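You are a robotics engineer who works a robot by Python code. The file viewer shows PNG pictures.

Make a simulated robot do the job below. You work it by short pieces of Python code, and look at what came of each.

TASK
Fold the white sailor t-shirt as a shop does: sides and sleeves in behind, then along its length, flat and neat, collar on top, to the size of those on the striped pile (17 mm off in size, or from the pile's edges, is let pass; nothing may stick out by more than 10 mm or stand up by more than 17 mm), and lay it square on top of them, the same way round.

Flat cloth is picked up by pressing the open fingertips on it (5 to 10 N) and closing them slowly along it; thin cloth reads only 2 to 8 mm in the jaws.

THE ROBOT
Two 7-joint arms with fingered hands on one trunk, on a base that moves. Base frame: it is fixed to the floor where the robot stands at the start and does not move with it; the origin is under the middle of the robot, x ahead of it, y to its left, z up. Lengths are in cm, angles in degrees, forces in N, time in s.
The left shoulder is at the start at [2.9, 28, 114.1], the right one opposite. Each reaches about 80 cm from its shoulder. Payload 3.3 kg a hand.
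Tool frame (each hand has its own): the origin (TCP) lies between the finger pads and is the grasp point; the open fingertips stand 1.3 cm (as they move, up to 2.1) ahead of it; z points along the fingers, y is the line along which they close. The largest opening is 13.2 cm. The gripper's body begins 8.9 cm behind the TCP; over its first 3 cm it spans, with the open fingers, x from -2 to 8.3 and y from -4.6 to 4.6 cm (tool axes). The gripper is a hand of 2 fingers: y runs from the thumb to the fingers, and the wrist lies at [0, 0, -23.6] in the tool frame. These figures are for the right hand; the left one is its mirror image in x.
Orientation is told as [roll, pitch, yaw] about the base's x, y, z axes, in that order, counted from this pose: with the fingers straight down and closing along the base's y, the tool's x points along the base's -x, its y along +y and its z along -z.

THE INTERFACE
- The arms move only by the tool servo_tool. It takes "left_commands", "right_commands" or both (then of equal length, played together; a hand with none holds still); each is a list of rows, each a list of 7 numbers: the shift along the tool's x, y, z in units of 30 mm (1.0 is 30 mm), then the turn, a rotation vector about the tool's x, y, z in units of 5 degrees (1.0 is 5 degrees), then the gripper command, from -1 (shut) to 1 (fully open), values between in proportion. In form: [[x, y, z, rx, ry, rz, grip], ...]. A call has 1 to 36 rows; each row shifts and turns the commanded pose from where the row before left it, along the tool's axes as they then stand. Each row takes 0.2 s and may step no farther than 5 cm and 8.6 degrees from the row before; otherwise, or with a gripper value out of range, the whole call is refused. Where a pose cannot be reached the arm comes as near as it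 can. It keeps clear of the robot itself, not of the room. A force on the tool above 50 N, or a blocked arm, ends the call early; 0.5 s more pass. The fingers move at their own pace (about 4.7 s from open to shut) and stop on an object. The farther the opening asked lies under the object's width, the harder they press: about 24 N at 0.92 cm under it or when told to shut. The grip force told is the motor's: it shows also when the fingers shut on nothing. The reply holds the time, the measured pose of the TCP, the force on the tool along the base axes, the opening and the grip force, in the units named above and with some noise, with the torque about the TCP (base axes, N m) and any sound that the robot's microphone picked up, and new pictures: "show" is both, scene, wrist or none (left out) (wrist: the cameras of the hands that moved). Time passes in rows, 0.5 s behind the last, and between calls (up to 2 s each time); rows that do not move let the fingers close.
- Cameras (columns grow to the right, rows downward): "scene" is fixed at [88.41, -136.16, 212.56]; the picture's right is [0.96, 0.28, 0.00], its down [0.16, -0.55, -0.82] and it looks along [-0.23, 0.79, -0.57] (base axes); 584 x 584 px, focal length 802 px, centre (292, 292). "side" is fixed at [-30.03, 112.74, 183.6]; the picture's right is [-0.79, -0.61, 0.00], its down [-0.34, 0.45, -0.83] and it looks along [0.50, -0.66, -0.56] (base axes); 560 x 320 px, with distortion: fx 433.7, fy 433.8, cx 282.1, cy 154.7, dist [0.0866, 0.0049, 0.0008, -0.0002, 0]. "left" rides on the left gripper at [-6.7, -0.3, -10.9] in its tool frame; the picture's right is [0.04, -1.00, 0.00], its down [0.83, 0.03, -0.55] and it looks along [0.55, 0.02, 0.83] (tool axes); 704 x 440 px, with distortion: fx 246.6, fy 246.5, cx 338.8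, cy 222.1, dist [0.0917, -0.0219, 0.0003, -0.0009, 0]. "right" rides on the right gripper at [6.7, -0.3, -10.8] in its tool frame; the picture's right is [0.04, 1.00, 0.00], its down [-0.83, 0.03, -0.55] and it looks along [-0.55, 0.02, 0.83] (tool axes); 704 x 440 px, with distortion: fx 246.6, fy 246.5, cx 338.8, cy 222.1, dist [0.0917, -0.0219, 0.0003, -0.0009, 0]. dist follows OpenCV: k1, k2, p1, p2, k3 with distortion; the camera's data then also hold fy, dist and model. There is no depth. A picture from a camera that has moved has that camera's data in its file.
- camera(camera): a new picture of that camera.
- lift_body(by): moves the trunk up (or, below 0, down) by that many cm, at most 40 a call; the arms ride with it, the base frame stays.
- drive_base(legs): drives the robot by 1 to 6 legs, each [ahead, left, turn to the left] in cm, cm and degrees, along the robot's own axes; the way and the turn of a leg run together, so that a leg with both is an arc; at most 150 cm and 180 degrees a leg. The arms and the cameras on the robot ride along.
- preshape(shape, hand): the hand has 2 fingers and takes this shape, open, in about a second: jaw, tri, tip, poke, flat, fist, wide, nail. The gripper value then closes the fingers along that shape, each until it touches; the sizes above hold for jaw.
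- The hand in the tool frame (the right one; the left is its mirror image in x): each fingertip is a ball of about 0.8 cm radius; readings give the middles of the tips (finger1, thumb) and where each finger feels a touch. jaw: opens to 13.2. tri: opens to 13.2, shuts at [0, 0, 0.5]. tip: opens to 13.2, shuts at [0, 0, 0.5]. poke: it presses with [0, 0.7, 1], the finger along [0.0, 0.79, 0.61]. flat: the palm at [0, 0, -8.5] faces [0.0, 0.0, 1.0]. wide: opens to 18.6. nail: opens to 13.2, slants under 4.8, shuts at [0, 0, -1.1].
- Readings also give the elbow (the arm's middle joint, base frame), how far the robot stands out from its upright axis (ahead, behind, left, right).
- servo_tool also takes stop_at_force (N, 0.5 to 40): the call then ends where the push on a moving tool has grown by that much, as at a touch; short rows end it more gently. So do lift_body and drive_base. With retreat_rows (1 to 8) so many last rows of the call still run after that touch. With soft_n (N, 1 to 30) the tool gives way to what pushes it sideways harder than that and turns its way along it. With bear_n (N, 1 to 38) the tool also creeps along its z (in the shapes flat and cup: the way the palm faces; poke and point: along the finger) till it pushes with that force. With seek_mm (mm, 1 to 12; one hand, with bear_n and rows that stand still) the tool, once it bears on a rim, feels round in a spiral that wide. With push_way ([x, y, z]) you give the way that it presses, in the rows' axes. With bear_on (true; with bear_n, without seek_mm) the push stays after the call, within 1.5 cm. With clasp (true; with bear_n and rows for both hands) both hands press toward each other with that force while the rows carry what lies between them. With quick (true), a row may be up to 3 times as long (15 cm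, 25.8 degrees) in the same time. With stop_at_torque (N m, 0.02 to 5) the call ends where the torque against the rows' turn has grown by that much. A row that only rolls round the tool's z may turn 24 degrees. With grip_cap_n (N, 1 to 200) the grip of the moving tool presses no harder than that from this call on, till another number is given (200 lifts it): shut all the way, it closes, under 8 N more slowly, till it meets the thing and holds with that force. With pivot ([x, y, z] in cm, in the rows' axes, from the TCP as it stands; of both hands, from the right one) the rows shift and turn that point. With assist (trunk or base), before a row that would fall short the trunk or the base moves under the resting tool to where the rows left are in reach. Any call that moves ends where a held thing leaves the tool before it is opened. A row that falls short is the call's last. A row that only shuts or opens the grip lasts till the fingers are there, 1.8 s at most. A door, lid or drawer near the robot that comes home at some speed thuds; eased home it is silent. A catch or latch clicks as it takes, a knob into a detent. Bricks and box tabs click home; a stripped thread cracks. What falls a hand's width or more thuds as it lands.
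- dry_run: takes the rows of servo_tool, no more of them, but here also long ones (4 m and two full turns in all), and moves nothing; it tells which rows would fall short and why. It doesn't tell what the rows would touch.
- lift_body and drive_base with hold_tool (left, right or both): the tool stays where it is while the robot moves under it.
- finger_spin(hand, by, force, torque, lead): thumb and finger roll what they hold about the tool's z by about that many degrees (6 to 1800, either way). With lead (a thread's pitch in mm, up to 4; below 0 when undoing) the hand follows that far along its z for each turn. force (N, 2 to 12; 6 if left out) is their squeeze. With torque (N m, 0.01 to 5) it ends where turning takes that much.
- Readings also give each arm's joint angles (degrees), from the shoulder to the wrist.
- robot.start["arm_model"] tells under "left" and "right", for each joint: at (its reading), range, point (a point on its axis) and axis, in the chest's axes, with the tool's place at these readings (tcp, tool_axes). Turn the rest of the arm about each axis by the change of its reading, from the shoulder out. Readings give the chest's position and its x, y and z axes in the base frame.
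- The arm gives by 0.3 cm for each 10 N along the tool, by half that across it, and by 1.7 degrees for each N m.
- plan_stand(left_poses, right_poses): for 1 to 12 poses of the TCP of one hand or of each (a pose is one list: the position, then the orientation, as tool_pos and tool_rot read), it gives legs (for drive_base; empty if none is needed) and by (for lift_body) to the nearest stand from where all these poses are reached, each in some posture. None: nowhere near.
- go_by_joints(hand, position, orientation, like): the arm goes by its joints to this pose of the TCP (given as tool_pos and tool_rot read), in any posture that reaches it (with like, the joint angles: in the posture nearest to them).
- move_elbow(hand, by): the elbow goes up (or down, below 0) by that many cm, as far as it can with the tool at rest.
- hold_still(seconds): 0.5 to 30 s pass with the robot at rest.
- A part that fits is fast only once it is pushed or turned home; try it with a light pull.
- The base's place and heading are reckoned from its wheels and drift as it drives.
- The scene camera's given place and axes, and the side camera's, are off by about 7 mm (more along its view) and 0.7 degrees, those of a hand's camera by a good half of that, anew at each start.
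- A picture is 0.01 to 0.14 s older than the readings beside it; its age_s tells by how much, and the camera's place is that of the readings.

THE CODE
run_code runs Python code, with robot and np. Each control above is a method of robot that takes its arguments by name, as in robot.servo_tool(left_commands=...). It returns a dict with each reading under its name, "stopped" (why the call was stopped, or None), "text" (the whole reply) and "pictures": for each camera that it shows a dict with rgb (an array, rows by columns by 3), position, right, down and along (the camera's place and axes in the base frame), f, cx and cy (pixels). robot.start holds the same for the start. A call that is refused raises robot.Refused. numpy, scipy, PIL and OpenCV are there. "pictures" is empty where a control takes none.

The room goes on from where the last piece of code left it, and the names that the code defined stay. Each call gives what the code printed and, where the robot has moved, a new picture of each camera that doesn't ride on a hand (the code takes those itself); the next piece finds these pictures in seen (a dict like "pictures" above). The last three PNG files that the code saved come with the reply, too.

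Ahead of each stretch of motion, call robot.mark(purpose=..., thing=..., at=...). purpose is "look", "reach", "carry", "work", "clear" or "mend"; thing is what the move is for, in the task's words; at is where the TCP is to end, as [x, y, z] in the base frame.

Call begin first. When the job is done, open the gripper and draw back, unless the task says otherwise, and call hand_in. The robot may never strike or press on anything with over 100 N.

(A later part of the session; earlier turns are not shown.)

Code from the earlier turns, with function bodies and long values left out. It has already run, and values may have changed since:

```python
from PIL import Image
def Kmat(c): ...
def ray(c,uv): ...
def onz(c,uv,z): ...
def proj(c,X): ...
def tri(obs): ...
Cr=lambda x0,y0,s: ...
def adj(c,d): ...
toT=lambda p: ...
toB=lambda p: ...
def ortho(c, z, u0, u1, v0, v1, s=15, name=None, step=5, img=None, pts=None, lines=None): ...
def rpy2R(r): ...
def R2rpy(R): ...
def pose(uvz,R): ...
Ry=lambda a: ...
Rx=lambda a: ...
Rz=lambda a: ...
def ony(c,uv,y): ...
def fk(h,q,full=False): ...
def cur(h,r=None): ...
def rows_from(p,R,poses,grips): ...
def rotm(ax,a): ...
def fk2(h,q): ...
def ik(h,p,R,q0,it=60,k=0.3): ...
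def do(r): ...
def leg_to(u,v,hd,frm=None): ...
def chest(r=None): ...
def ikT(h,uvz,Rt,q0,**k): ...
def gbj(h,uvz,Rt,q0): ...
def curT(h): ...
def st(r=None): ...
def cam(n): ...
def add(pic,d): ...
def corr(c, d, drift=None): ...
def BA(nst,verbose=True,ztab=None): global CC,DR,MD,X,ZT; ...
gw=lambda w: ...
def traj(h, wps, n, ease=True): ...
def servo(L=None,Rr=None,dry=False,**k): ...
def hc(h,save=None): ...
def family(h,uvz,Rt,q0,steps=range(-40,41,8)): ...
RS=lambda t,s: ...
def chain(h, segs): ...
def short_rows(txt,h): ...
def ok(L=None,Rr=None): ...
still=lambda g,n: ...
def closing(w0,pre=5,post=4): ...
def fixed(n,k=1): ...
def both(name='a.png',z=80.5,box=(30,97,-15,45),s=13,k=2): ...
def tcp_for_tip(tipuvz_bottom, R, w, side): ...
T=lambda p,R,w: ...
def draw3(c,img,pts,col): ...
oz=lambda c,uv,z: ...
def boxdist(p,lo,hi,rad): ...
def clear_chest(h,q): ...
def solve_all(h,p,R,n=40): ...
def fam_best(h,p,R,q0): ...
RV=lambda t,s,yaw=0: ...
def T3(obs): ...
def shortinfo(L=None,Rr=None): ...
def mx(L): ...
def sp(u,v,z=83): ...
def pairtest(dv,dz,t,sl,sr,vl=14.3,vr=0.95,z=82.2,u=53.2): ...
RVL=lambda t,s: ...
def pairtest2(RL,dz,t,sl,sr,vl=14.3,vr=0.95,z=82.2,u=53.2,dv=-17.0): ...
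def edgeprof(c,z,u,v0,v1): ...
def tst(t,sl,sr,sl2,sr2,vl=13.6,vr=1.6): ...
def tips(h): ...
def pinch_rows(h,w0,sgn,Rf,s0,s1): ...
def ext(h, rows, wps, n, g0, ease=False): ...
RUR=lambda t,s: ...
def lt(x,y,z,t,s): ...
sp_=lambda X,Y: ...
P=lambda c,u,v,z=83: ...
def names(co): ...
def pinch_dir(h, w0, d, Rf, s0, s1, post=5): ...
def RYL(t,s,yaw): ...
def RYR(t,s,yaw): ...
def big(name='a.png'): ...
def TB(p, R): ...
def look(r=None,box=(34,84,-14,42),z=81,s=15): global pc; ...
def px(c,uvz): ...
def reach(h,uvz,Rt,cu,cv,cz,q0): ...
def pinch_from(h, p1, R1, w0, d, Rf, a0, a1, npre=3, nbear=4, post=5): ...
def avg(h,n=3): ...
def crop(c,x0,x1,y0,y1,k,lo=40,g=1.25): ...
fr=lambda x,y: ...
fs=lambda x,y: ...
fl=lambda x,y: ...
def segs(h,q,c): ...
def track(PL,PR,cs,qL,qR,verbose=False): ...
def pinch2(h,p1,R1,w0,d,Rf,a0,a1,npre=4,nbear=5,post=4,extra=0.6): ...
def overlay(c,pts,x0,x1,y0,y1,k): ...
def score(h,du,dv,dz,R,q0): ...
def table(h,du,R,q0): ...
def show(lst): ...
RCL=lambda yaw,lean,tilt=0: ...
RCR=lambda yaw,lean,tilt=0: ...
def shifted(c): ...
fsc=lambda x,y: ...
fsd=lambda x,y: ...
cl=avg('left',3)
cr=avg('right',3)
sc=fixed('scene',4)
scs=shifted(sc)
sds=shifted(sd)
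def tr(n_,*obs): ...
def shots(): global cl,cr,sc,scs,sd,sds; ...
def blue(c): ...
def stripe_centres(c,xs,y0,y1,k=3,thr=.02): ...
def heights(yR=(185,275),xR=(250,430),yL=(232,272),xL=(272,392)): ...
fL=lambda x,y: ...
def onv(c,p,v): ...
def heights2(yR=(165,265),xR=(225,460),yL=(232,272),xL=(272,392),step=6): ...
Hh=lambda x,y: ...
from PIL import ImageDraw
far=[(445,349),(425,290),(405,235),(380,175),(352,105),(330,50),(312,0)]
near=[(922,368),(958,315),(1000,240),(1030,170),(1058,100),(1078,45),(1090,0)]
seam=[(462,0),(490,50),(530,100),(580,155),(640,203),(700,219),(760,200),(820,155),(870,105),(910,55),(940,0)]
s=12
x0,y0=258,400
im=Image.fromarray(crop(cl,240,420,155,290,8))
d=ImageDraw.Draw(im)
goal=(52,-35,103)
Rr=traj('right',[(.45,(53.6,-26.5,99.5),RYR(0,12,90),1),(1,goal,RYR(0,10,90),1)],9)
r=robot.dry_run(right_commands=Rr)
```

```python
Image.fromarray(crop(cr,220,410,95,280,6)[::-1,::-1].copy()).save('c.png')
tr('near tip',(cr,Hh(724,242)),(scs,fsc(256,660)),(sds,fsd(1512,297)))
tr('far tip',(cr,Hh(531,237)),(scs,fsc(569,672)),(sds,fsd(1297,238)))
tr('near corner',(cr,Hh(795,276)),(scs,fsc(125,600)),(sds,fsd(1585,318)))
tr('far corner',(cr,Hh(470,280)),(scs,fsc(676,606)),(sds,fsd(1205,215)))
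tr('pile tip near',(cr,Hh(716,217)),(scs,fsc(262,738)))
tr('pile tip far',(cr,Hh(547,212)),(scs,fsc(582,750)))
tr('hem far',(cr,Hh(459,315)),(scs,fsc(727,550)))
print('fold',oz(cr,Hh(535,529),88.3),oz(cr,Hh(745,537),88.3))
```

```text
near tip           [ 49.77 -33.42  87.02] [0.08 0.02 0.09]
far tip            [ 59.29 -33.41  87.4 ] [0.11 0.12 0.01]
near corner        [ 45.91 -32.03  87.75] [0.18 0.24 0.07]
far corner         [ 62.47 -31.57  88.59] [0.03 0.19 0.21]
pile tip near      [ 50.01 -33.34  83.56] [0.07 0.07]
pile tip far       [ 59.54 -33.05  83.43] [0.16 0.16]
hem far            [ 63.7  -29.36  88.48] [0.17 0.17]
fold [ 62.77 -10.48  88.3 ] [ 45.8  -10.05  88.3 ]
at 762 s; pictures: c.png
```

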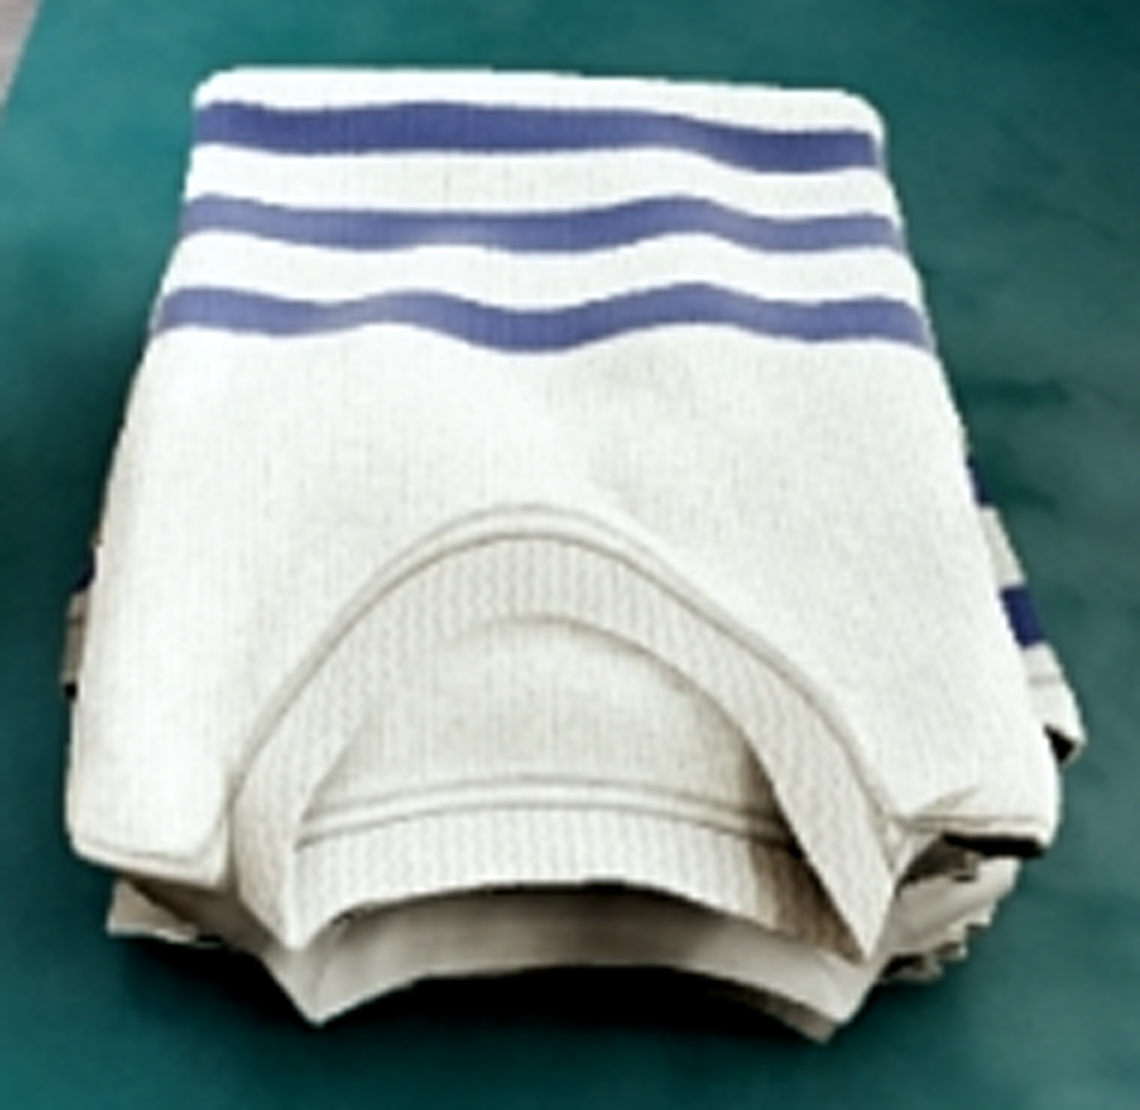

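Request:
hand_in()

```text
Handed in.
```

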